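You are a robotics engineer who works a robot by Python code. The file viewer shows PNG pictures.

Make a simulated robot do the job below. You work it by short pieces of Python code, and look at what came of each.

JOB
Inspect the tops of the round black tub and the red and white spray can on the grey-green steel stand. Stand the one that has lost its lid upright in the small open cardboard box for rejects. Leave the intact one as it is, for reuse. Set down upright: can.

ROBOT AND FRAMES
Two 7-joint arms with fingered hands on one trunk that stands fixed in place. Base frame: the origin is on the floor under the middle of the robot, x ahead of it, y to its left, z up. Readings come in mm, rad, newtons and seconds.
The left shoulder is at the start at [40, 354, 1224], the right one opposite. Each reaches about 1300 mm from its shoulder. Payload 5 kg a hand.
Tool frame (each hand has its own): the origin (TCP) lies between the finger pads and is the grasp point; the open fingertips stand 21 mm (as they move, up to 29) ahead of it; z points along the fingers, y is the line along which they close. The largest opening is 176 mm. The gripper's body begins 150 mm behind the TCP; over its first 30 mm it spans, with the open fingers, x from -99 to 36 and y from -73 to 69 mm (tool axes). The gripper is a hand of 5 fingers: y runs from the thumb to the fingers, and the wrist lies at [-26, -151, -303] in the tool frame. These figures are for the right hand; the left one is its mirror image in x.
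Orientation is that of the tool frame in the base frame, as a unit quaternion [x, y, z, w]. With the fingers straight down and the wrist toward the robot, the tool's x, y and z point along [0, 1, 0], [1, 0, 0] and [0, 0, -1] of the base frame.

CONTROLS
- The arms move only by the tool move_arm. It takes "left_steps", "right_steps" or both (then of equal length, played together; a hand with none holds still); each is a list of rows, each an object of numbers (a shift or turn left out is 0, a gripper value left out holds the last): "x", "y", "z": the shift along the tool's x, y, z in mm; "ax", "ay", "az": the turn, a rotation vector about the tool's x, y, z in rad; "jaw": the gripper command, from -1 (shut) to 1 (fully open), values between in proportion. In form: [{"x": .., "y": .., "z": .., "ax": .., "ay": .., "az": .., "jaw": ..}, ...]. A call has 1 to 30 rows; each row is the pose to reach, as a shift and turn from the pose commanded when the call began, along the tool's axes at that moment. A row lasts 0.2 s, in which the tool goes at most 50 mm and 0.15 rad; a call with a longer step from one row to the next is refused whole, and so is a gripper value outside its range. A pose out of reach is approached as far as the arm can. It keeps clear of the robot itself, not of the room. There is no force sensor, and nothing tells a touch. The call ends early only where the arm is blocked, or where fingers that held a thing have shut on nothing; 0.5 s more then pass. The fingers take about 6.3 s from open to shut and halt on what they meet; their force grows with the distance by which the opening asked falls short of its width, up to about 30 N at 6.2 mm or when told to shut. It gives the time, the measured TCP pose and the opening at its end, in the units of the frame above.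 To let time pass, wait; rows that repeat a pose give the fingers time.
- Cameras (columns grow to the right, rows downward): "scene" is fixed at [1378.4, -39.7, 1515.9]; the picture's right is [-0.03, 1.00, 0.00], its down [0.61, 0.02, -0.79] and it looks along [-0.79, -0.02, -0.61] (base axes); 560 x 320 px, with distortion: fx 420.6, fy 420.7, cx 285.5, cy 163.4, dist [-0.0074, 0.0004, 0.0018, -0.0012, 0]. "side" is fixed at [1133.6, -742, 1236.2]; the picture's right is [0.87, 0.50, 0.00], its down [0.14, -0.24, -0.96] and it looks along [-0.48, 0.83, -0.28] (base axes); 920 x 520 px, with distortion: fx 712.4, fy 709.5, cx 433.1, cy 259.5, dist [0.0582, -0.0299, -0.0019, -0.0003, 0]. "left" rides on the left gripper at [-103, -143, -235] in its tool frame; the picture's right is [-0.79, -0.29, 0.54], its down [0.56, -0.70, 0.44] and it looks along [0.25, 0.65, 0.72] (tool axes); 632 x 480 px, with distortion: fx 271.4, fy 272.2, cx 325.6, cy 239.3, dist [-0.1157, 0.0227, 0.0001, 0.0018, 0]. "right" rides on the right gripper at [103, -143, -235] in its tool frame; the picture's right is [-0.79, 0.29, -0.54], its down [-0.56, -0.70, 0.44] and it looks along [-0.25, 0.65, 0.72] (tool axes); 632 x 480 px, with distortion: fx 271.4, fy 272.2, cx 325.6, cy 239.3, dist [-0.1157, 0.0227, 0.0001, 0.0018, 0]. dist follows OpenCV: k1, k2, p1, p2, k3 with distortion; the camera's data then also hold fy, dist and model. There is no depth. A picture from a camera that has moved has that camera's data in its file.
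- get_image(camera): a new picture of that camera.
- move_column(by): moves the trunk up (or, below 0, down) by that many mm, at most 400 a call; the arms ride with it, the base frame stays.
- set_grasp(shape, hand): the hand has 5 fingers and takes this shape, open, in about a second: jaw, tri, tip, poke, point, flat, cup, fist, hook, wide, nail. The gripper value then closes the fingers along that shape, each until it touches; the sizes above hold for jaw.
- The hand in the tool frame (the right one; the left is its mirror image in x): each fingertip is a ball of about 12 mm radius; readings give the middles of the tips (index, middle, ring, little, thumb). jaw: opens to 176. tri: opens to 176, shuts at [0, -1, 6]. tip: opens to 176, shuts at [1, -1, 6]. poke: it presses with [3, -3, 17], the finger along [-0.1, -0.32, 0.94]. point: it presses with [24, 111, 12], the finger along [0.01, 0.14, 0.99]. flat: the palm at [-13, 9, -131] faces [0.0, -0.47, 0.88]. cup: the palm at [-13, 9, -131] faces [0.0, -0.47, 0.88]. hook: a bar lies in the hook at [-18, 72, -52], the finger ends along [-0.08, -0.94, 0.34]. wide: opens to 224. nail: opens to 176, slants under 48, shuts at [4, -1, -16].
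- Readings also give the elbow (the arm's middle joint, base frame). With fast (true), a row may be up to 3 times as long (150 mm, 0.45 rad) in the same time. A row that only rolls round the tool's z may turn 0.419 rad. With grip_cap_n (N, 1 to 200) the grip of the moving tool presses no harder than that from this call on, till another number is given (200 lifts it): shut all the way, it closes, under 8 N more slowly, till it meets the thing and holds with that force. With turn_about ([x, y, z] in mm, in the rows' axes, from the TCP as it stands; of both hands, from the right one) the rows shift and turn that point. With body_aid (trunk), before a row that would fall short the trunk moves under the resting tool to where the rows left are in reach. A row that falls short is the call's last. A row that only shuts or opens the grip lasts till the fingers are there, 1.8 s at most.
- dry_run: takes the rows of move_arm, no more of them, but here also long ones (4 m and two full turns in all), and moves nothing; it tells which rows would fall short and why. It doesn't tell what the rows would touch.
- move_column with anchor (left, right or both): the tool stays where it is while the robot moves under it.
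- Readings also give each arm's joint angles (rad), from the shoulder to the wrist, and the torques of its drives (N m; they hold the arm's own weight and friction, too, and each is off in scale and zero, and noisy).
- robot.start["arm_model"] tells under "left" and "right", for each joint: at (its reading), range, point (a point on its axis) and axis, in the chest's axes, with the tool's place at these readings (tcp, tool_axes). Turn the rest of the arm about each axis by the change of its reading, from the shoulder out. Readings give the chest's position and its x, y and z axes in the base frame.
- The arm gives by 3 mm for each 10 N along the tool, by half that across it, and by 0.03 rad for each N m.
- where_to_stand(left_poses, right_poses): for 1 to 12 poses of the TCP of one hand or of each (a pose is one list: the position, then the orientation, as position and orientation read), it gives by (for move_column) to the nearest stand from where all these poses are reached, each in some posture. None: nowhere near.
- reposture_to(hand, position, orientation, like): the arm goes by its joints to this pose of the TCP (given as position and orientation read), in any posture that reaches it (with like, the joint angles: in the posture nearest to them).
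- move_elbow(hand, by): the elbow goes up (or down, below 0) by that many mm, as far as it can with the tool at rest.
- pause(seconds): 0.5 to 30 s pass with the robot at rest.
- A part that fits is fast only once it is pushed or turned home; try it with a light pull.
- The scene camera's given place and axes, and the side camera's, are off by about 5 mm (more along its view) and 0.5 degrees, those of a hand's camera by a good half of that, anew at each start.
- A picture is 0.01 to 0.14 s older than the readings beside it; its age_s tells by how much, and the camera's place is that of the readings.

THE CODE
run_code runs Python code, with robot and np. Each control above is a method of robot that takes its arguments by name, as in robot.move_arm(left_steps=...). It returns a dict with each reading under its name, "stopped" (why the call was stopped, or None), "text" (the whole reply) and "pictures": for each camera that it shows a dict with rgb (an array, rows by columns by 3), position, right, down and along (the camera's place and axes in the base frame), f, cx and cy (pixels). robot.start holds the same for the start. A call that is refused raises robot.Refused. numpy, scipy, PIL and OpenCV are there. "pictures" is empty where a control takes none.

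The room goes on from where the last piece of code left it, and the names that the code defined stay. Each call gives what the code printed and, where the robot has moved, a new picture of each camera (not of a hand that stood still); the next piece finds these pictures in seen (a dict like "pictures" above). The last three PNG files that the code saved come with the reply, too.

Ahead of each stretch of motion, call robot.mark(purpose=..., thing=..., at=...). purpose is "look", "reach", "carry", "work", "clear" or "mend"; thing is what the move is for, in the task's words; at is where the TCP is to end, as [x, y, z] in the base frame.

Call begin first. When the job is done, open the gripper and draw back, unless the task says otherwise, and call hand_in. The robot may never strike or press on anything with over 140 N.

Request:
begin()

```text
The code runs in /workdir/runs/start0.
time_s: 0.0
left_position: [654.0, 279.5, 1113.5]
left_orientation: [0.706, 0.708, 0.0, -0.002]
left_gripper_width: 175.6
left_shape: jaw
left_fingertips: [[-10.8, 99.6, 5.9], [19.0, 99.6, 6.6], [47.9, 101.0, 0.5], [75.0, 97.6, -31.9], [0.9, -101.1, 3.7]]
left_joint angles: [1.363, 0.719, -0.723, 2.234, 1.072, -2.032, 1.096]
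left_joint torques: [60.79, -0.45, 25.76, -1.37, -4.83, 2.45, 0.39]
left_elbow: [422.3, 664.2, 1139.4]
right_position: [795.1, -358.4, 1075.6]
right_orientation: [0.707, 0.707, -0.001, 0.0]
right_gripper_width: 175.6
right_shape: jaw
right_fingertips: [[10.6, 99.6, 6.2], [-19.2, 100.1, 7.9], [-48.2, 100.1, -0.2], [-74.7, 98.4, -31.7], [0.6, -101.6, 4.1]]
right_joint angles: [1.154, 0.625, -0.497, 1.929, 0.785, -1.932, 0.651]
right_joint torques: [61.35, 8.91, 20.8, 11.14, -2.28, 4.69, 0.14]
right_elbow: [423.1, -633.1, 1053.4]
trunk travel left (down, up): [-384.0, 417.0]
chest position: [38.1, -0.5, 1225.5]
chest axes: [[0.9956, 0.0001, -0.0933], [-0.0001, 1.0, 0.0], [0.0933, 0.0, 0.9956]]
at 0 s; pictures: scene, right, left, side
```

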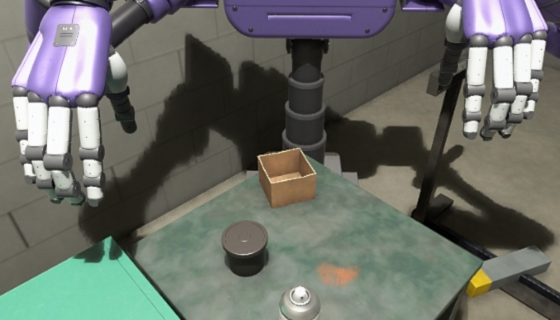

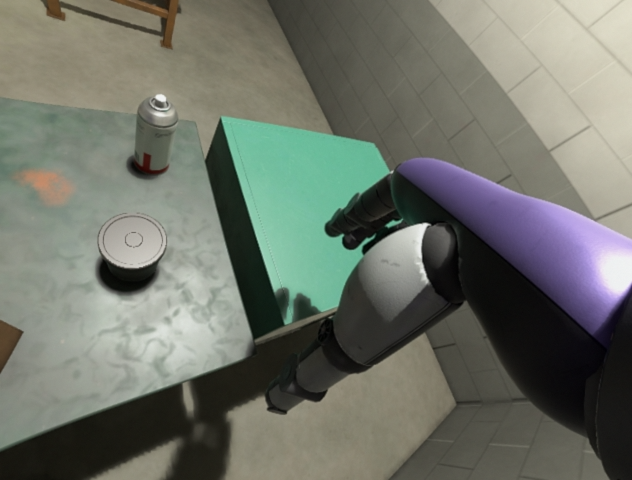

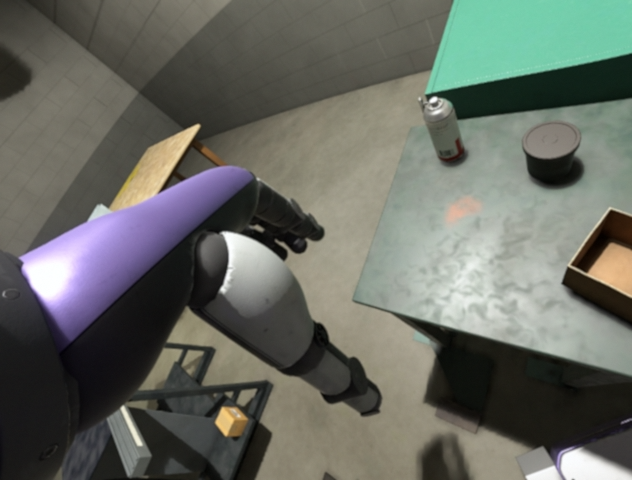

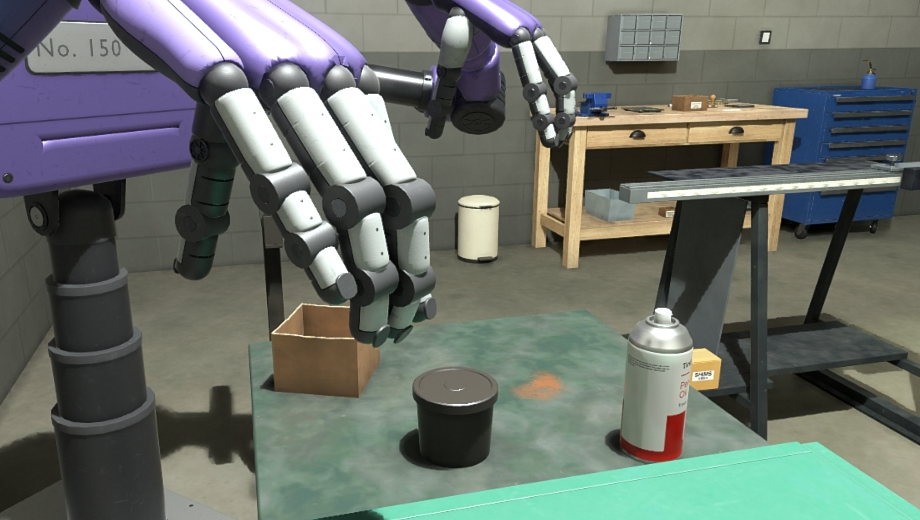

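```python
from PIL import Image
import cv2
P=robot.start['pictures']
for k,v in P.items():
    print(k,{a:(b if a!='rgb' else b.shape) for a,b in v.items()})
def crop(pic,box,s,name):
    im=Image.fromarray(np.asarray(pic['rgb']).astype(np.uint8)).crop(box)
    im=im.resize((im.width*s,im.height*s),Image.BICUBIC); im.save(name)
crop(P['side'],(580,290,740,480),6,'a.png')
crop(P['scene'],(200,130,360,320),6,'b.png')
crop(P['side'],(255,280,515,480),4,'c.png')
print(robot.start['arm_model'])
```

```text
scene {'position': array([1378.4,  -39.7, 1515.9]), 'right': array([-0.0257,  0.9997,  0.    ]), 'down': array([ 0.6125,  0.0157, -0.7903]), 'along': array([-0.79  , -0.0203, -0.6127]), 'f': 420.6, 'cx': 285.5, 'cy': 163.4, 'fy': 420.7, 'dist': array([-0.0074,  0.0004,  0.0018, -0.0012,  0.    ]), 'model': 'radial', 'age_s': 0.027, 'rgb': (320, 560, 3)}
right {'position': array([ 651.5, -256.1, 1310.2]), 'right': array([ 0.2878, -0.7905,  0.5406]), 'down': array([-0.7024, -0.558 , -0.4419]), 'along': array([ 0.651 , -0.2526, -0.7158]), 'f': 271.4, 'cx': 325.6, 'cy': 239.3, 'fy': 272.2, 'dist': array([-1.157e-01,  2.270e-02,  1.000e-04,  1.800e-03,  0.000e+00]), 'model': 'radial', 'age_s': 0.032, 'rgb': (480, 632, 3)}
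left {'position': array([ 511.6,  176.2, 1349.2]), 'right': array([-0.2868, -0.7897, -0.5423]), 'down': array([-0.7025,  0.5583, -0.4414]), 'along': array([ 0.6513,  0.2544, -0.7149]), 'f': 271.4, 'cx': 325.6, 'cy': 239.3, 'fy': 272.2, 'dist': array([-1.157e-01,  2.270e-02,  1.000e-04,  1.800e-03,  0.000e+00]), 'model': 'radial', 'age_s': 0.037, 'rgb': (480, 632, 3)}
side {'position': array([1133.6, -742. , 1236.2]), 'right': array([0.8683, 0.496 , 0.    ]), 'down': array([ 0.1399, -0.2449, -0.9594]), 'along': array([-0.4758,  0.8331, -0.282 ]), 'f': 712.4, 'cx': 433.1, 'cy': 259.5, 'fy': 709.5, 'dist': array([ 0.0582, -0.0299, -0.0019, -0.0003,  0.    ]), 'model': 'radial', 'age_s': 0.045, 'rgb': (520, 920, 3)}
{'left': {'at': [1.3638, 0.71908, -0.72257, 2.23472, 1.07181, -2.03156, 1.09659], 'range': [[-1.15192, 2.96706], [-0.40143, 2.56563], [-2.56563, 2.56563], [0.03491, 2.51327], [-2.86234, 2.86234], [-2.00713, 2.00713], [-3.00197, 3.00197]], 'point': [[2.3, 268.3, -0.7], [2.3, 354.1, -0.7], [112.9, 452.7, -22.3], [392.0, 664.6, -48.6], [425.5, 554.8, 50.9], [423.8, 304.8, 239.9], [461.4, 304.9, 199.8]], 'axis': [[0.0, -1.0, 0.0], [0.1914, 0.0, 0.9815], [-0.7385, -0.6587, 0.144], [0.3584, -0.5644, -0.7436], [0.0054, 0.7978, -0.6029], [-0.6482, -0.4563, -0.6096], [-0.6844, -0.0018, 0.7291]], 'slides': [False, False, False, False, False, False, False], 'tcp': [606.3, 279.1, -44.8], 'tool_axes': [[-0.001, 1.0, 0.0015], [0.9942, 0.0008, 0.1078], [0.1078, 0.0016, -0.9942]]}, 'right': {'at': [1.15279, 0.62413, -0.49742, 1.92894, 0.78505, -1.9319, 0.65031], 'range': [[-1.15192, 2.96706], [-0.40143, 2.56563], [-2.56563, 2.56563], [0.03491, 2.51327], [-2.86234, 2.86234], [-2.00713, 2.00713], [-3.00197, 3.00197]], 'point': [[2.3, -268.4, -0.7], [2.3, -354.2, -0.7], [114.1, -441.7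, -48.4], [397.0, -631.7, -134.1], [474.9, -563.1, -23.1], [569.4, -385.3, 217.0], [607.1, -385.4, 176.8]], 'axis': [[0.0, -1.0, 0.0], [-0.3926, 0.0, -0.9197], [0.7463, -0.5844, -0.3186], [-0.285, -0.7132, 0.6404], [0.3017, 0.5674, 0.7661], [0.4414, -0.7954, 0.4153], [0.6839, -0.0013, -0.7296]], 'slides': [False, False, False, False, False, False, False], 'tcp': [751.7, -359.6, -67.8], 'tool_axes': [[0.0003, 1.0, -0.0015], [0.9942, -0.0002, 0.1071], [0.1071, -0.0015, -0.9942]]}}
at 0 s; pictures: a.png, b.png, c.png
```

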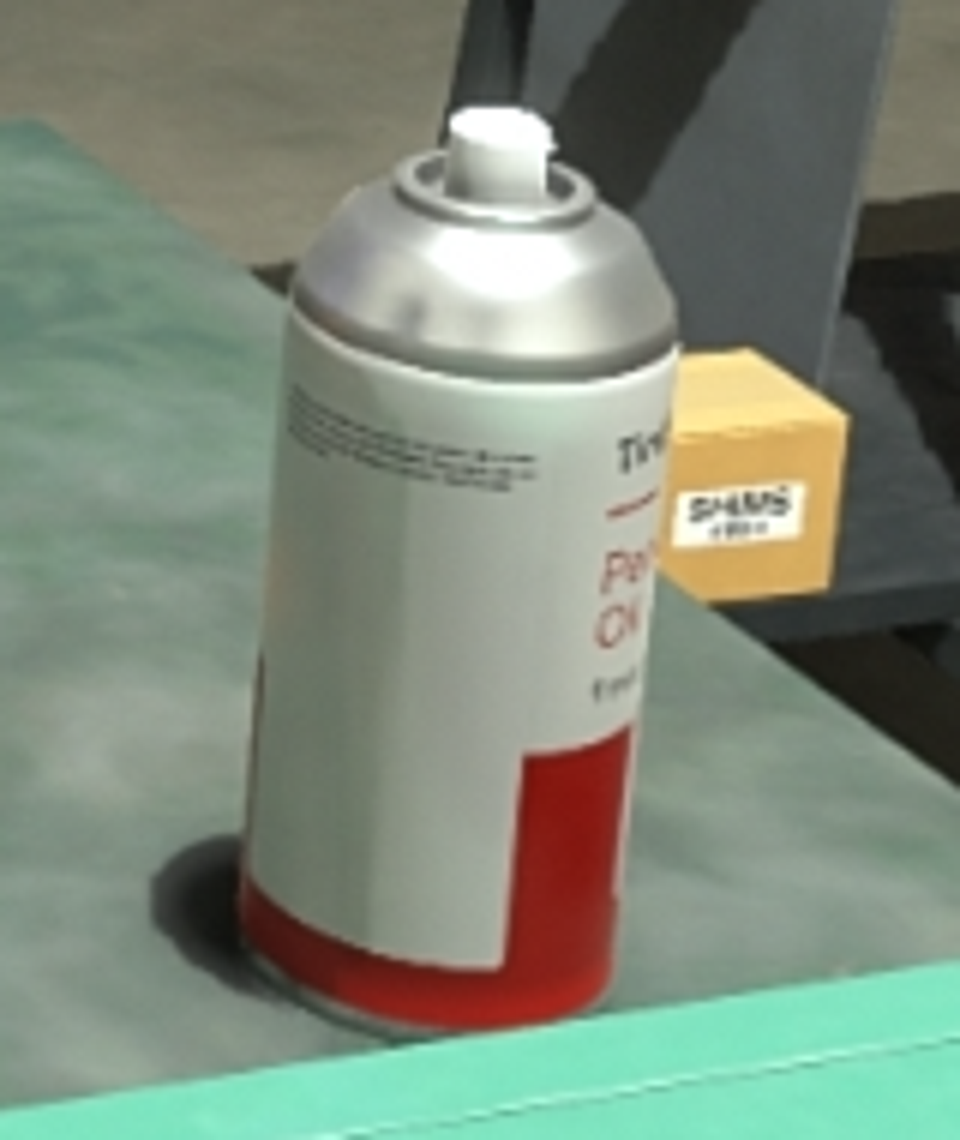

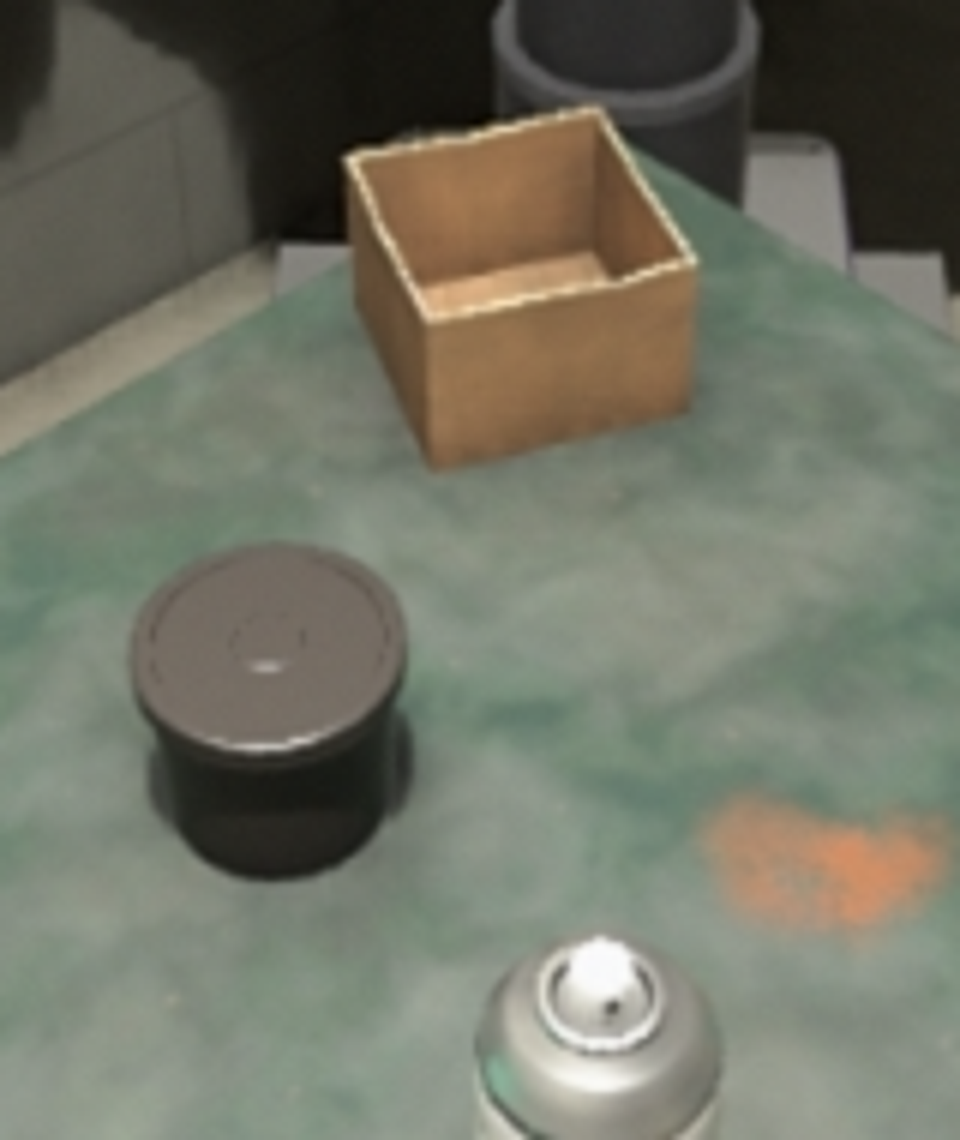

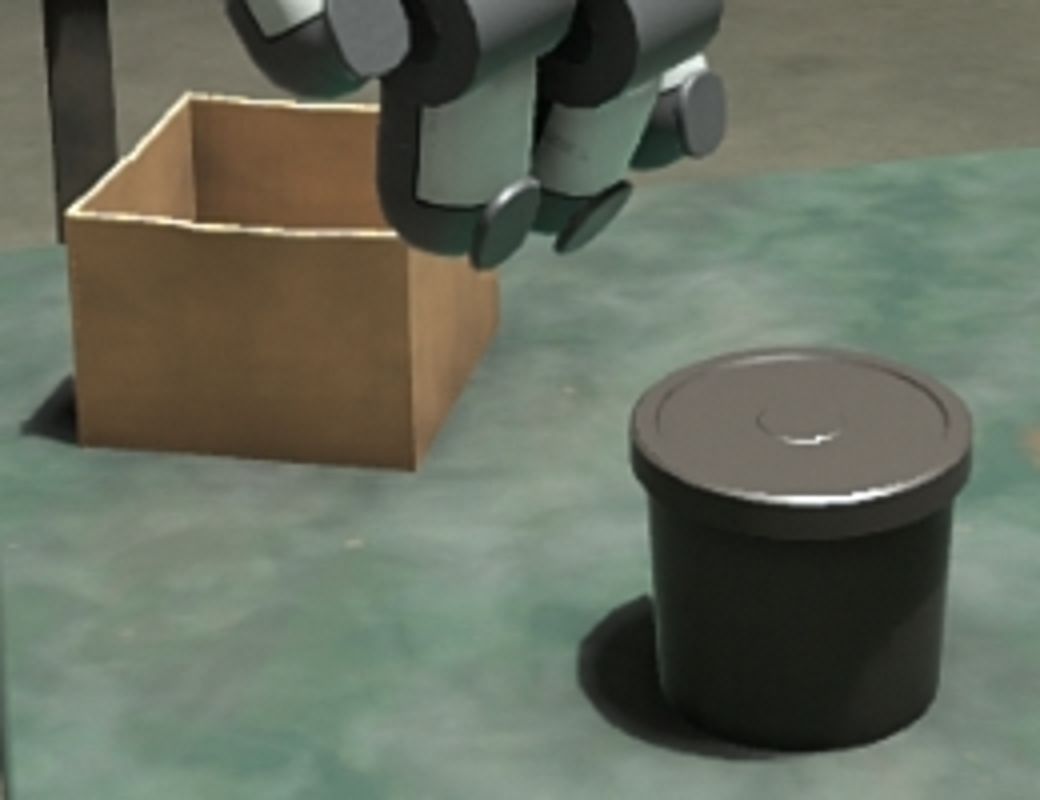

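```python
def Kd(p):
    return np.array([[p['f'],0,p['cx']],[0,p['fy'],p['cy']],[0,0,1.]]),np.array(p['dist'],float)
def ray(p,uv):
    K,d=Kd(p)
    x,y=cv2.undistortPointsIter(np.array([[uv]],float),K,d,None,None,(3,100,1e-9))[0,0]
    v=x*p['right']+y*p['down']+p['along']; return np.array(p['position'],float),v/np.linalg.norm(v)
def proj(p,X):
    X=np.atleast_2d(X).astype(float)-p['position']
    C=np.stack([X@p['right'],X@p['down'],X@p['along']],1)
    K,d=Kd(p)
    return cv2.projectPoints(C,np.zeros(3),np.zeros(3),K,d)[0][:,0]
def tri(obs):
    A=np.zeros((3,3));b=np.zeros(3);rs=[]
    for p,uv in obs:
        o,v=ray(p,uv);M=np.eye(3)-np.outer(v,v);A+=M;b+=M@o;rs.append((o,M))
    X=np.linalg.solve(A,b)
    return X.round(1),[round(float(np.linalg.norm(M@(X-o))),1) for o,M in rs]
def onz(p,uv,z):
    o,v=ray(p,uv);return (o+v*(z-o[2])/v[2]).round(1)
def U(box,s,x,y): return (box[0]+(x+.5)/s-.5,box[1]+(y+.5)/s-.5)
sc=lambda x,y:(P['scene'],U((200,130),6,x,y))
sa=lambda x,y:(P['side'],U((580,290),6,x,y))
sb=lambda x,y:(P['side'],U((255,280),4,x,y))
print('nozzle top',tri([sc(601,958),sa(499,125)]))
print('tub top',tri([sc(268,642),sb(801,420)]))
print('box top far-right(robot side, -y)',tri([sc(348,160),sb(70,213)]))
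print('box top (robot side,+y)',tri([sc(597,108),sb(189,95)]))
print('box top (front,-y)',tri([sc(428,319),sb(409,235)]))
print('box bot (front,-y)',tri([sc(432,470),sb(415,470)]))
print('box bot (front,+y)',tri([sc(690,410),sb(499,322)]))
print('box bot (back,-y)',tri([sc(357,305),sb(80,445)]))
crop(P['right'],(80,80,220,300),5,'a.png')
crop(P['left'],(400,80,632,330),4,'b.png')
```

```text
nozzle top (array([995.7, -28.2, 979.9]), [0.9, 0.9])
tub top (array([ 814.2, -135.3,  895.8]), [0.8, 0.8])
box top far-right(robot side, -y) (array([ 556. , -129.2,  900.1]), [1.0, 1.0])
box top (robot side,+y) (array([518. , -27.7, 900.3]), [0.6, 0.6])
box top (front,-y) (array([655.8, -91.2, 900. ]), [0.4, 0.4])
box bot (front,-y) (array([655.3, -91.3, 821.2]), [0.3, 0.3])
box bot (front,+y) (array([617.7,  11.6, 821.8]), [0.7, 0.7])
box bot (back,-y) (array([ 553.3, -128.8,  820.4]), [0.8, 0.8])
at 0 s; pictures: a.png, b.png
```

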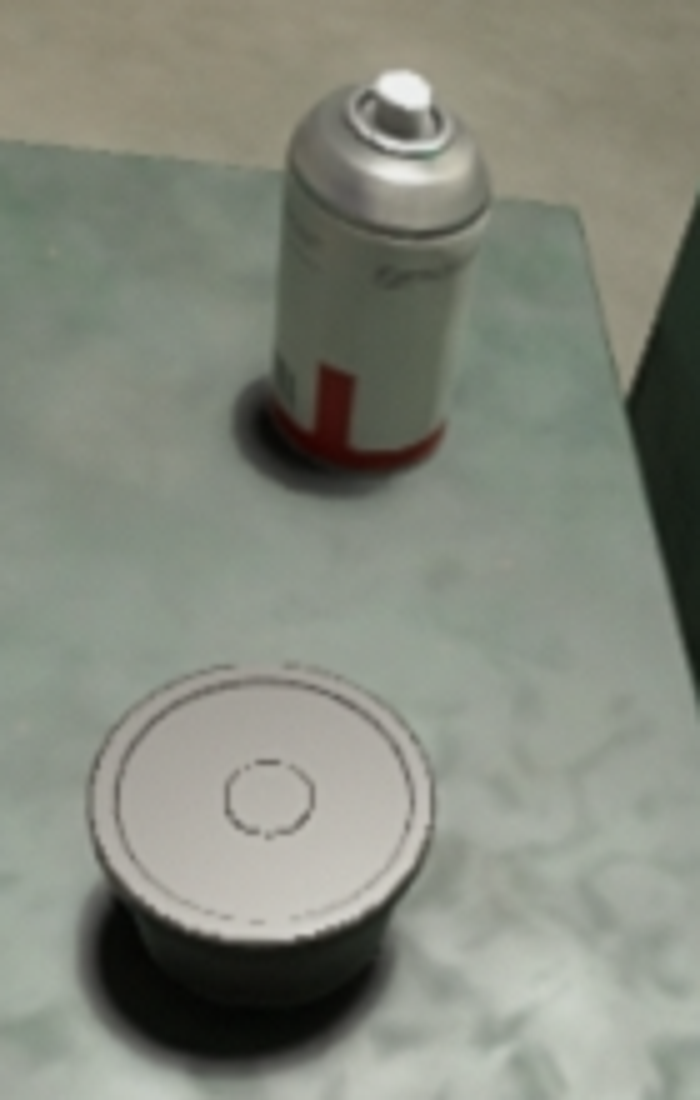

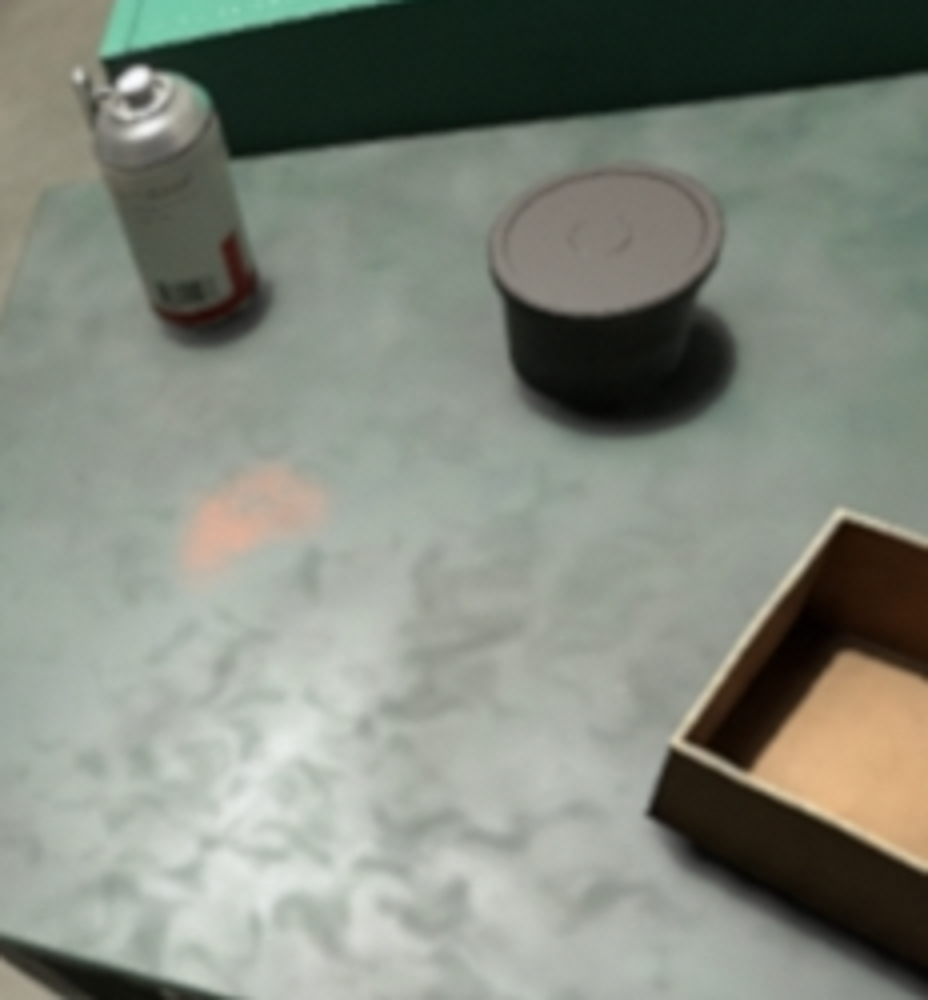

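```python
ra=lambda x,y:(P['right'],U((80,80),5,x,y))
la=lambda x,y:(P['left'],U((400,80),4,x,y))
print('nozzle',tri([sc(601,958),sa(499,125),ra(403,88),la(135,78)]),tri([ra(403,88),la(135,78)]))
print('tub',tri([sc(268,642),sb(801,420),ra(269,798),la(600,238)]),tri([ra(269,798),la(600,238)]))
print('box front -y',tri([sc(428,319),sb(409,235),la(842,512)]))
print('box front +y',tri([sc(695,261),la(675,744)]))
print('box front +y bot',tri([sc(690,410),sb(499,322),la(648,815)]))
# green box etc
print('green corner',tri([(P['right'],(222,117)),(P['left'],(425.5,94)),(P['side'],(817,443))]))
print('green corner2',tri([(P['right'],(283,326)),(P['scene'],(110,236))]))
for n,p,uv in [('st1','right',(196,121)),('st2','right',(254,355)),('st3','left',(355,301)),('st3','scene',(483,264)),('st3','side',(588,310)),('st4','side',(250,343))]:
    print(n,onz(P[p],uv,821))
def overlay(pic,box,s,curves,name):
    im=np.array(Image.fromarray(np.asarray(pic['rgb']).astype(np.uint8)).crop(box).resize(((box[2]-box[0])*s,(box[3]-box[1])*s),Image.BICUBIC))
    for c in curves:
        uv=(proj(pic,c)-np.array(box[:2])+.5)*s-.5
        cv2.polylines(im,[uv.round().astype(np.int32)],False,(255,0,255),1)
    Image.fromarray(im).save(name)
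def circ(c,r,z):
    t=np.linspace(0,2*np.pi,60);return np.stack([c[0]+r*np.cos(t),c[1]+r*np.sin(t),0*t+z],1)
c=(995.7,-28.2)
cv=[circ(c,33,821),circ(c,33,945),circ(c,8,980)]
overlay(P['side'],(580,290,740,480),6,cv,'a.png')
overlay(P['right'],(110,80,200,190),8,cv,'b.png')
overlay(P['scene'],(260,270,340,320),8,cv,'c.png')
```

```text
nozzle (array([994.7, -24.2, 978.9]), [3.9, 1.3, 3.2, 1.9]) (array([993.5, -22. , 980. ]), [1.4, 1.4])
tub (array([ 812.3, -130.9,  893.3]), [4.7, 1.1, 2.6, 2.6]) (array([ 812.3, -128.1,  892.8]), [0.3, 0.3])
box front -y (array([653.2, -88.5, 897.4]), [2.9, 1.4, 2.7])
box front +y (array([615.2,  12.7, 895.6]), [2.3, 2.3])
box front +y bot (array([615.4,  14.1, 819.6]), [2.3, 1.2, 1.8])
green corner (array([1146.9,  -69.6,  892.7]), [2.2, 2.9, 0.7])
green corner2 (array([ 819.4, -395.7,  893.9]), [4.3, 4.3])
st1 [1166.7   -6.4  821. ]
st2 [ 774.1 -386.5  821. ]
st3 [789.2 354.8 821. ]
st3 [810.1 354.1 821. ]
st3 [804.6 352.6 821. ]
st4 [416.4 -29.2 821. ]
at 0 s; pictures: a.png, b.png, c.png
```

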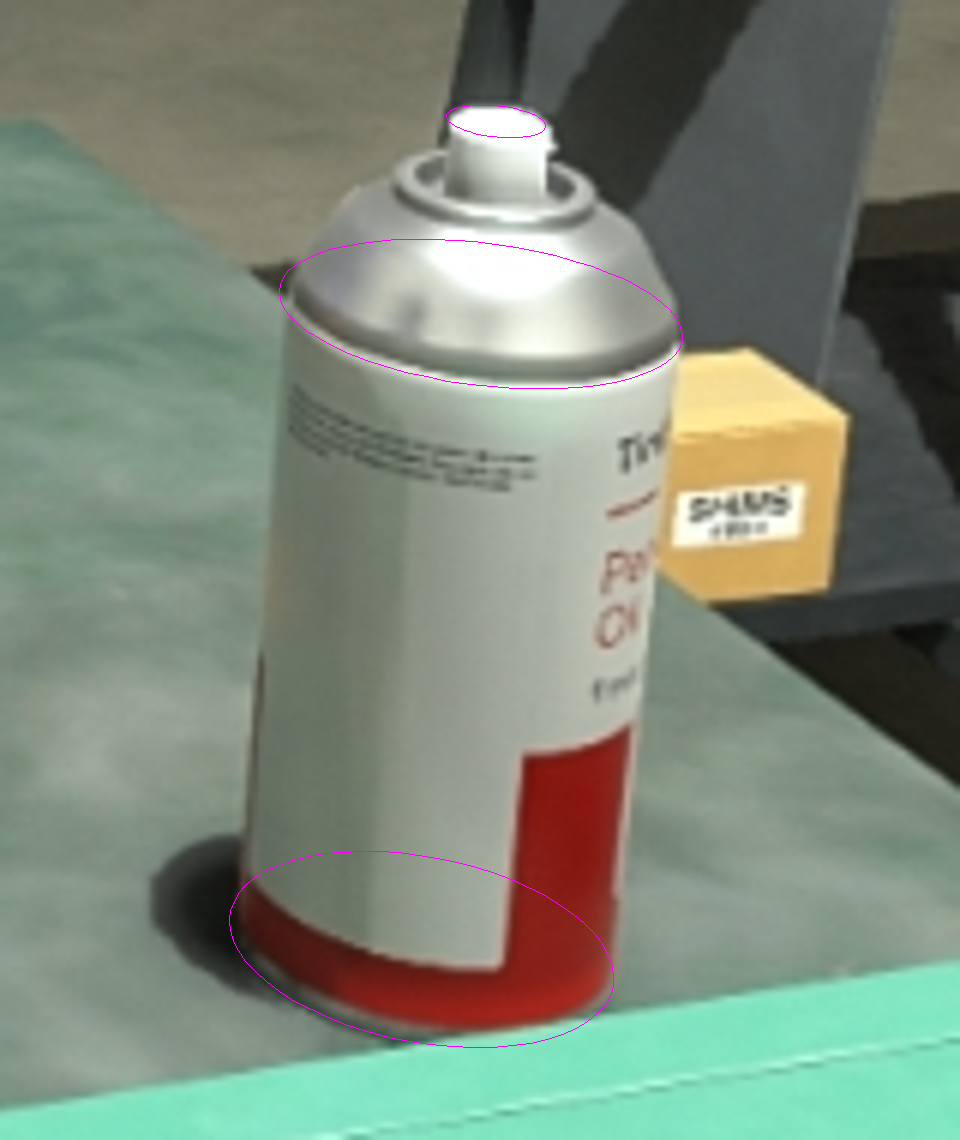

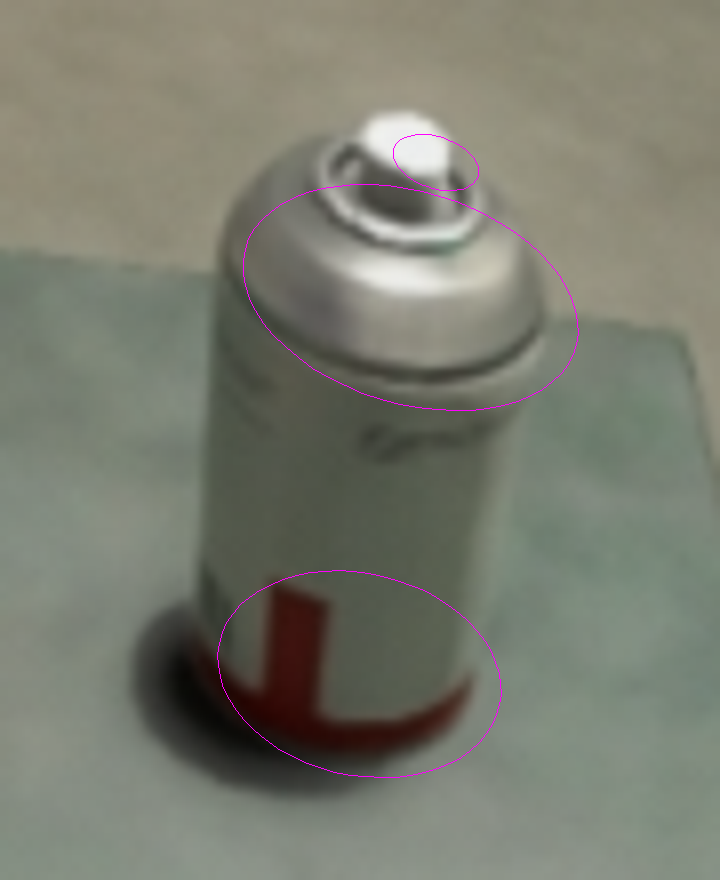

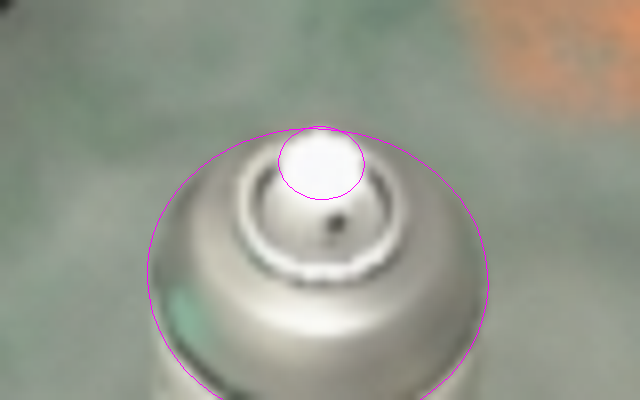

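```python
from scipy.spatial.transform import Rotation as Rot, Slerp
R0=Rot.from_matrix(np.array([[0,1,0],[1,0,0],[0,0,-1.]]).T)
def Ry(deg): return Rot.from_euler('z',deg,degrees=True)*R0
cmd={'p':np.array(robot.start['right_position'],float),'R':Rot.from_quat(robot.start['right_orientation'])}
def rows_of(poses):
    out=[]
    for p,R,j in poses:
        d=cmd['R'].inv().apply(np.array(p,float)-cmd['p']); a=(cmd['R'].inv()*R).as_rotvec()
        r=dict(x=float(d[0]),y=float(d[1]),z=float(d[2]),ax=float(a[0]),ay=float(a[1]),az=float(a[2]))
        if j is not None: r['jaw']=float(j)
        out.append(r)
    return out
for y1,y2 in [(0,0),(20,20),(20,35),(30,30)]:
    ps=[((994,-24,1035),Ry(y1),None),((994,-24,940),Ry(y1),None),((994,-24,1060),Ry(y1),None),((585,-56,1060),Ry(y2),None),((585,-56,943),Ry(y2),None),((585,-56,1070),Ry(y2),None)]
    r=robot.dry_run(right_steps=rows_of(ps)); print(y1,y2,r['text'])
```

```text
0 0 every row is in reach
right fingertips at the last pose, as now bent (base frame): [[684.0, -46.0, 1065.0], [684.0, -76.0, 1064.0], [685.0, -105.0, 1071.0], [682.0, -132.0, 1103.0], [483.0, -57.0, 1066.0]]
20 20 every row is in reach
right fingertips at the last pose, as now bent (base frame): [[674.0, -13.0, 1065.0], [684.0, -41.0, 1064.0], [695.0, -68.0, 1071.0], [702.0, -94.0, 1103.0], [489.0, -92.0, 1066.0]]
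20 35 every row is in reach
right fingertips at the last pose, as now bent (base frame): [[660.0, 9.0, 1065.0], [677.0, -15.0, 1064.0], [694.0, -39.0, 1071.0], [707.0, -62.0, 1103.0], [501.0, -115.0, 1066.0]]
30 30 every row is in reach
right fingertips at the last pose, as now bent (base frame): [[665.0, 2.0, 1065.0], [680.0, -24.0, 1064.0], [695.0, -48.0, 1071.0], [706.0, -73.0, 1103.0], [496.0, -108.0, 1066.0]]
at 0 s; pictures: scene, side
```

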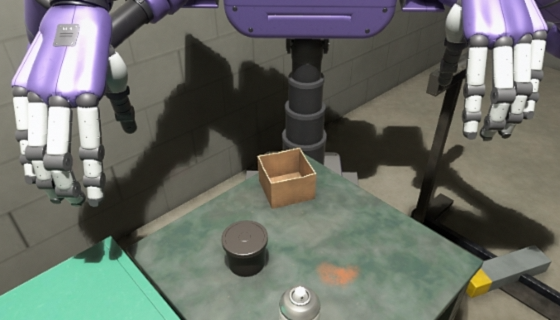

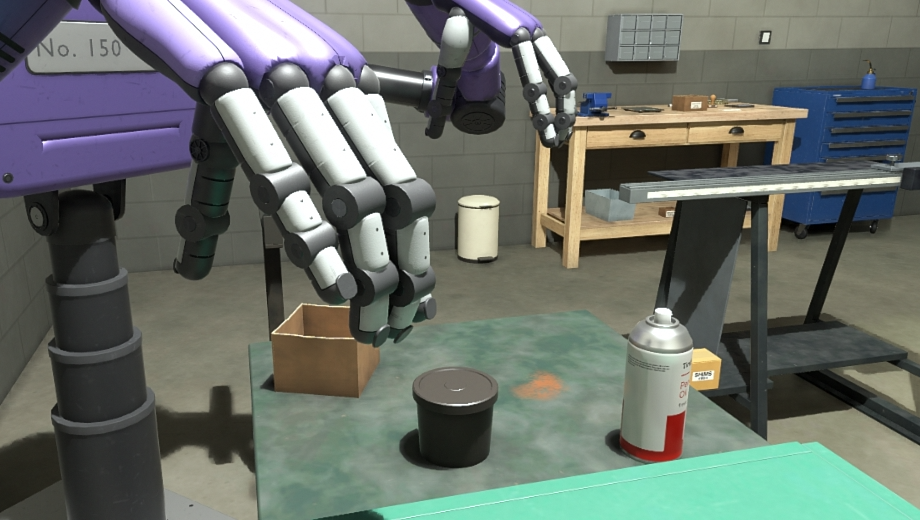

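```python
def jw(w): return 2*w/176-1
def go(poses,**kw):
    r=robot.move_arm(right_steps=rows_of(poses),**kw)
    cmd['p']=np.array(poses[-1][0],float);cmd['R']=poses[-1][1]
    print(r['stopped']);print(r['text']);return r
def ease(n):
    t=np.arange(1,n+1)/n;return t*t*(3-2*t)
Rg=Ry(20)
can=np.array([994.5,-24.])
# can axis at tool x=-3
tgt=np.array([*can,1025.])-Rg.apply([-3,-1,0])
robot.mark(purpose='reach',thing='red and white spray can',at=[float(tgt[0]),float(tgt[1]),940.])
r=robot.set_grasp(shape='tri',hand='right');print(r['right_fingertips'])
p0=cmd['p'].copy();sl=Slerp([0,1],Rot.concatenate([cmd['R'],Rg]))
ps=[]
for s in ease(13):
    p=p0+(tgt-p0)*s;p[2]=p0[2]+(tgt[2]-p0[2])*s**3
    ps.append((p,sl(s),jw(115)))
r=go(ps)
```

```text
[[15.2, 98.9, 6.3], [-15.0, 100.2, 7.1], [-44.5, -13.4, -89.9], [-64.7, -17.0, -98.7], [0.6, -101.6, 4.1]]
None
time_s: 4.7
left_position: [653.8, 281.2, 1113.5]
left_orientation: [0.706, 0.708, 0.0, -0.002]
left_gripper_width: 175.6
left_shape: jaw
left_fingertips: [[-10.8, 99.6, 5.9], [19.0, 99.6, 6.6], [47.9, 101.0, 0.5], [75.0, 97.6, -31.9], [0.9, -101.1, 3.7]]
left_joint angles: [1.361, 0.721, -0.723, 2.236, 1.072, -2.032, 1.096]
left_joint torques: [61.45, -0.58, 26.21, -2.58, -5.03, 2.43, 0.12]
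left_elbow: [422.3, 664.2, 1139.4]
right_position: [993.8, -20.0, 1026.4]
right_orientation: [0.574, 0.819, 0.001, 0.001]
right_gripper_width: 115.2
right_shape: tri
right_fingertips: [[15.4, 70.3, 6.9], [-16.2, 69.7, 7.3], [-44.4, -11.9, -97.2], [-64.1, -13.8, -108.0], [0.1, -70.9, 6.1]]
right_joint angles: [1.431, 0.098, -0.855, 1.131, 0.737, -1.463, 0.403]
right_joint torques: [81.5, -2.1, 23.74, 20.56, -1.46, 4.96, 0.0]
right_elbow: [532.2, -374.9, 1138.7]
right joints allow a turn about the tool's z of: [1.222, -0.873]
trunk travel left (down, up): [-384.0, 417.0]
chest position: [38.0, -0.4, 1225.7]
chest axes: [[0.9956, 0.0001, -0.0932], [-0.0001, 1.0, -0.0001], [0.0932, 0.0001, 0.9956]]
at 5 s; pictures: scene, right, side
```

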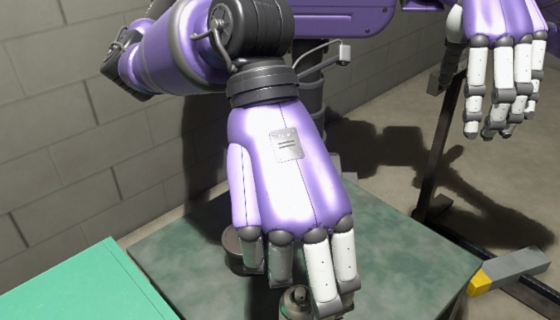

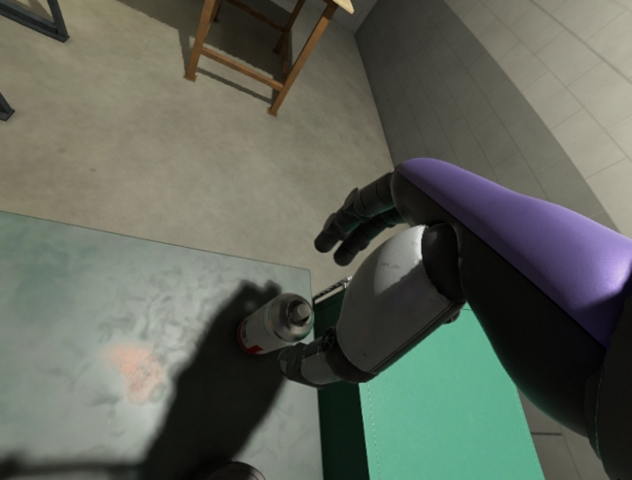

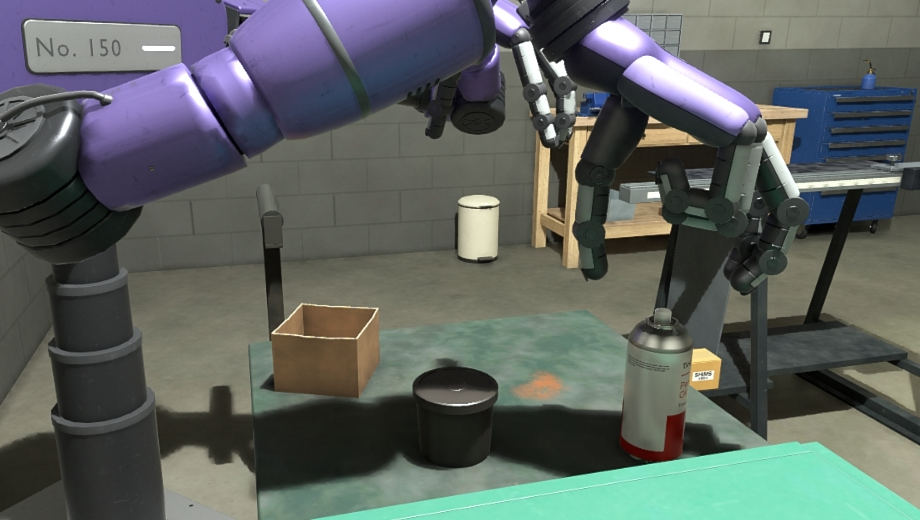

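```python
S1=dict(seen)
def tips(r):
    return Rot.from_quat(r['right_orientation']).apply(np.array(r['right_fingertips']))+np.array(r['right_position'])
def ball(pic,c,rad=12):
    v=c-pic['position'];v/=np.linalg.norm(v);a=np.cross(v,pic['down']);a/=np.linalg.norm(a);b=np.cross(v,a)
    t=np.linspace(0,2*np.pi,30)[:,None];return c+rad*(np.cos(t)*a+np.sin(t)*b)
cv=[circ(can,32.5,820),circ(can,32.5,945),circ(can,8,979)]
T=tips(r)
overlay(S1['side'],(560,150,820,480),3,cv+[ball(S1['side'],t) for t in T],'a.png')
overlay(S1['right'],(220,210,380,400),6,cv+[ball(S1['right'],t) for t in T],'b.png')
overlay(S1['scene'],(230,230,380,320),6,cv+[ball(S1['scene'],t) for t in T],'c.png')
```

```text
at 5 s; pictures: a.png, b.png, c.png
```

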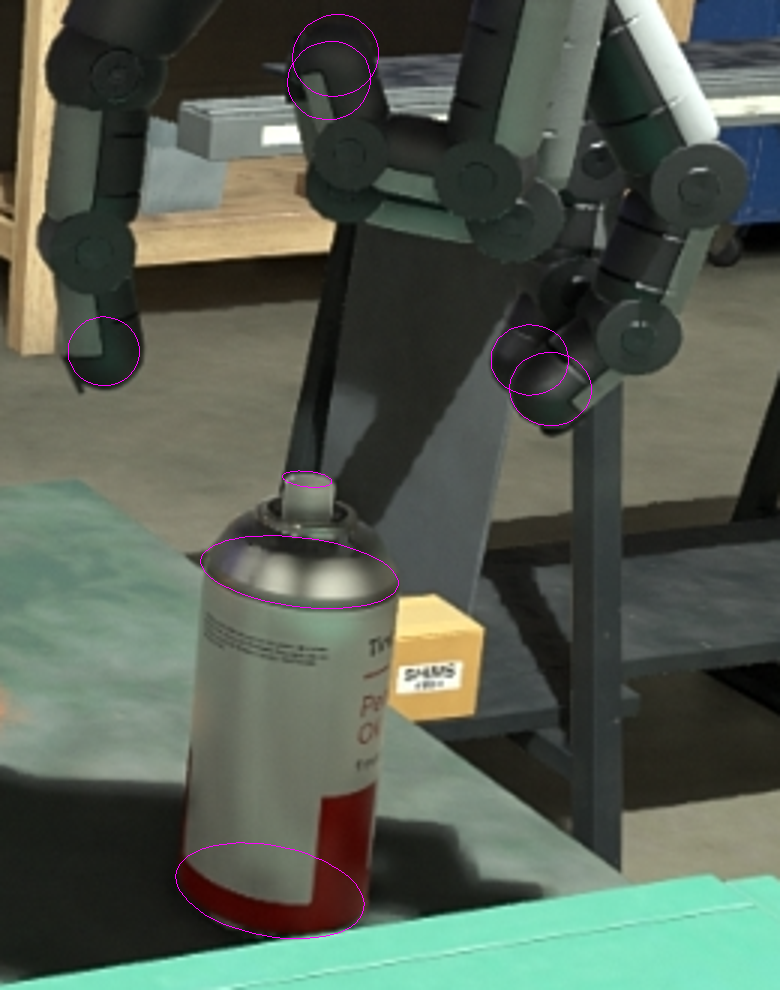

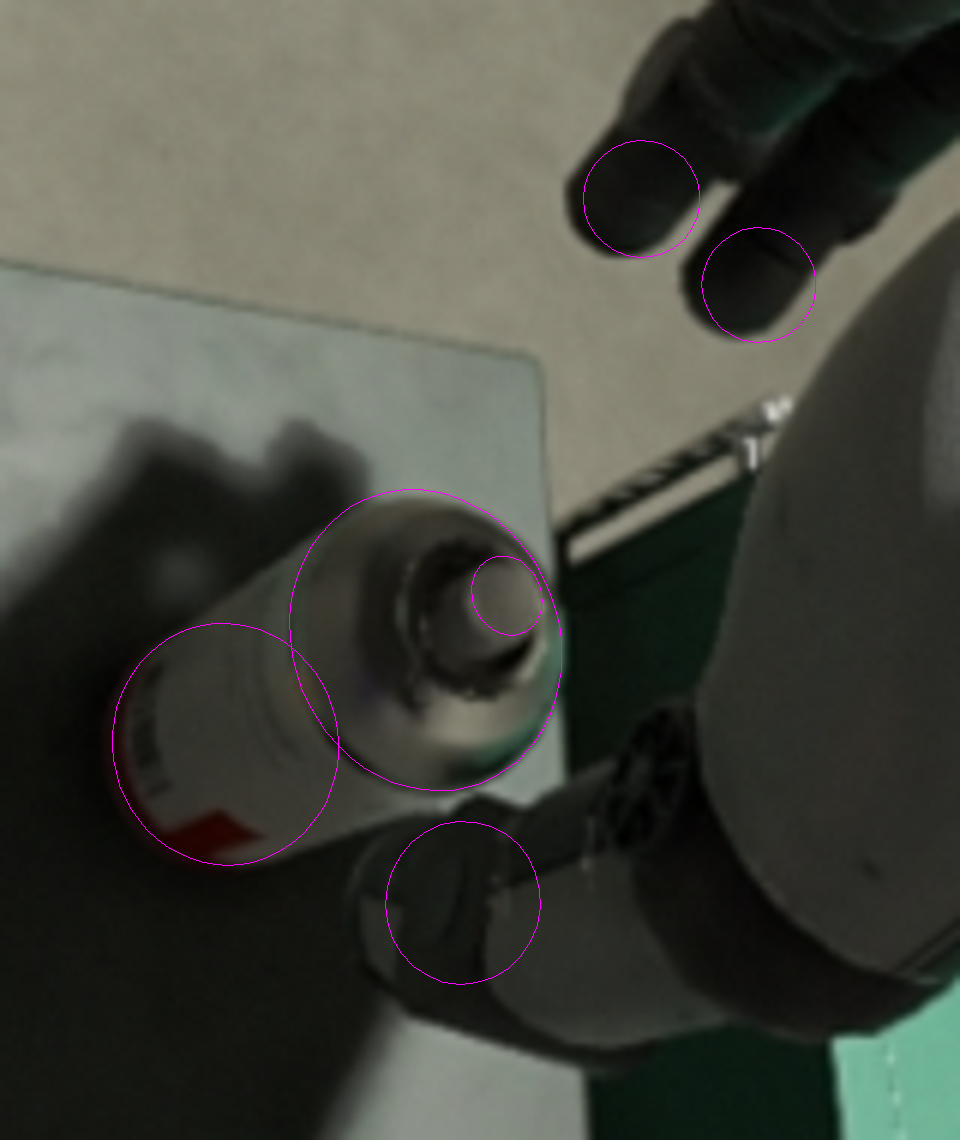

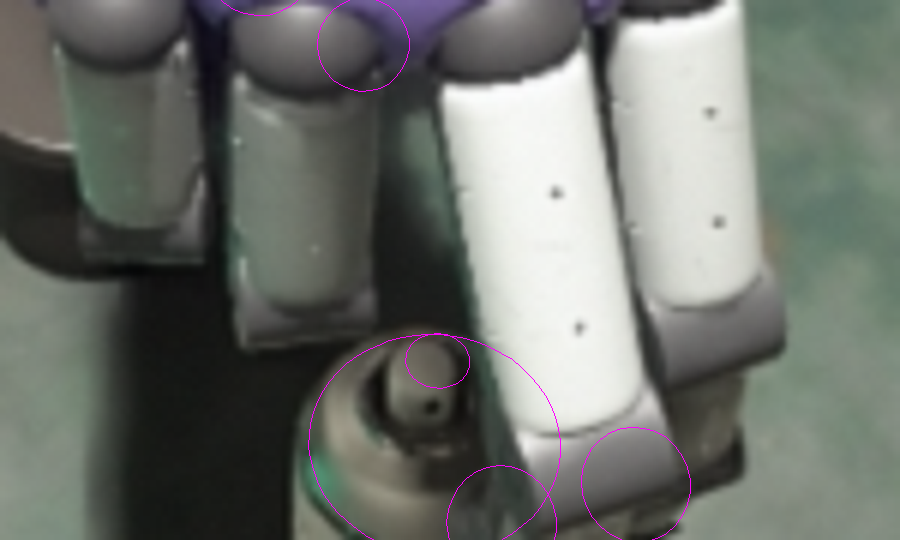

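```python
can=np.array([995.,-25.8])
g=np.array([*can,932.])-Rg.apply([-0.3,1,0])
robot.mark(purpose='reach',thing='red and white spray can',at=[float(v) for v in g])
p0=cmd['p'].copy();ps=[]
for i,s in enumerate(ease(6)):
    p=p0+(g-p0)*s;p[:2]=p0[:2]+(g-p0)[:2]*min(1,2*s)
    ps.append((p,Rg,jw(115-20*(i+1)/6)))
ps.append((g,Rg,-1))
r=go(ps,grip_cap_n=25)
```

```text
None
time_s: 11.3
left_position: [654.0, 281.1, 1113.5]
left_orientation: [0.706, 0.708, 0.0, -0.002]
left_gripper_width: 175.6
left_shape: jaw
left_fingertips: [[-10.8, 99.6, 5.9], [19.0, 99.6, 6.6], [47.9, 101.0, 0.5], [75.0, 97.6, -31.9], [0.9, -101.1, 3.7]]
left_joint angles: [1.363, 0.721, -0.721, 2.234, 1.073, -2.032, 1.096]
left_joint torques: [60.71, 1.74, 26.13, -1.55, -4.95, 2.42, 0.23]
left_elbow: [422.3, 664.2, 1139.4]
right_position: [993.0, -27.5, 933.1]
right_orientation: [0.574, 0.819, 0.0, 0.001]
right_gripper_width: 27.0
right_shape: tri
right_fingertips: [[14.8, 57.1, 7.0], [-15.3, 8.8, 7.1], [-43.0, -11.6, -97.1], [-62.9, -14.0, -108.4], [0.2, -18.4, 4.5]]
right_joint angles: [1.323, 0.133, -0.892, 1.173, 0.7, -1.375, 0.422]
right_joint torques: [81.26, -4.23, 23.25, 23.38, -1.09, 5.07, 0.01]
right_elbow: [519.6, -392.5, 1087.0]
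right joints allow a turn about the tool's z of: [1.396, -0.873]
trunk travel left (down, up): [-384.0, 417.0]
chest position: [37.3, 0.1, 1224.6]
chest axes: [[0.9956, 0.0001, -0.0937], [-0.0001, 1.0, 0.0], [0.0937, 0.0, 0.9956]]
at 11 s; pictures: scene, right, side
```

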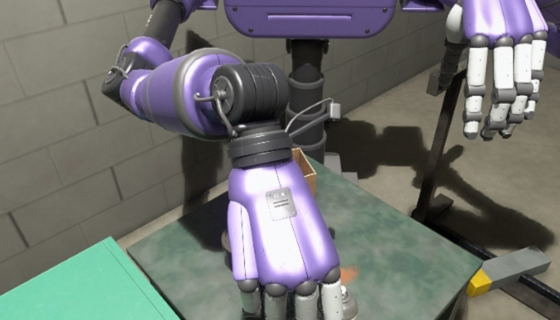

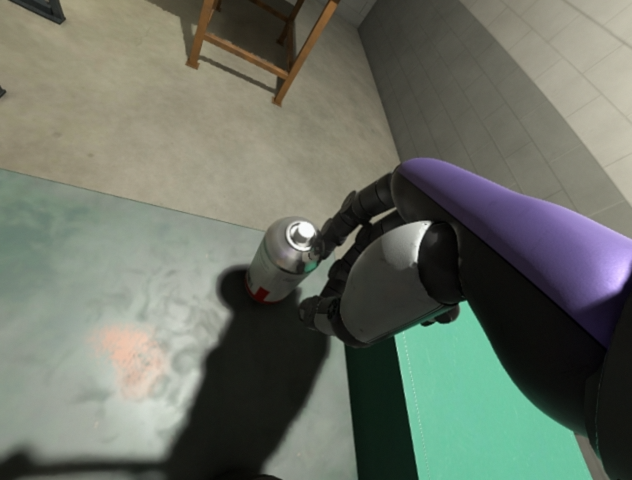

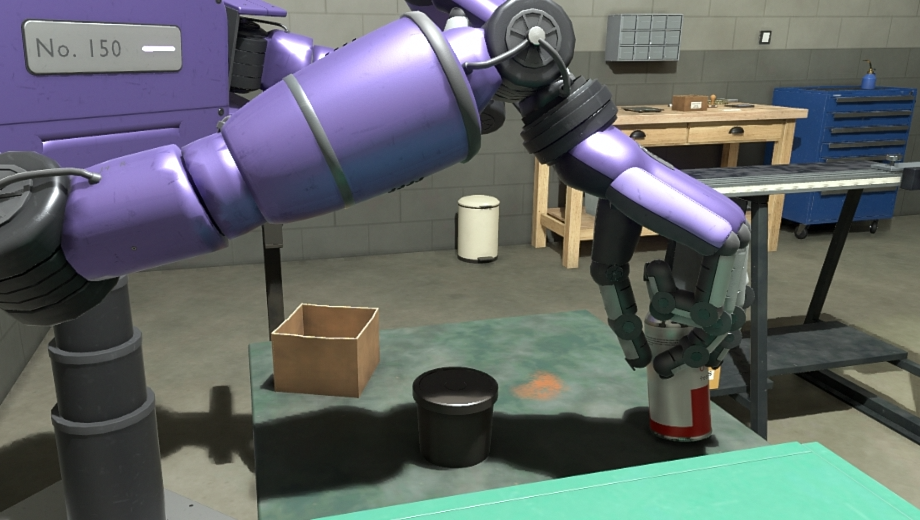

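```python
S2=dict(seen)
S3={k:robot.get_image(camera=k) for k in ['left','right','side','scene']}
print(S3['left']['text'])
S3={k:v['pictures'][k] for k,v in S3.items()}
T=tips(r)
overlay(S3['side'],(580,240,780,480),5,[ball(S3['side'],t) for t in T],'a.png')
overlay(S3['right'],(200,180,380,350),6,[ball(S3['right'],t) for t in T],'b.png')
overlay(S3['left'],(370,60,490,190),8,[ball(S3['left'],t) for t in T],'c.png')
```

```text
taken
at 14 s; pictures: a.png, b.png, c.png
```

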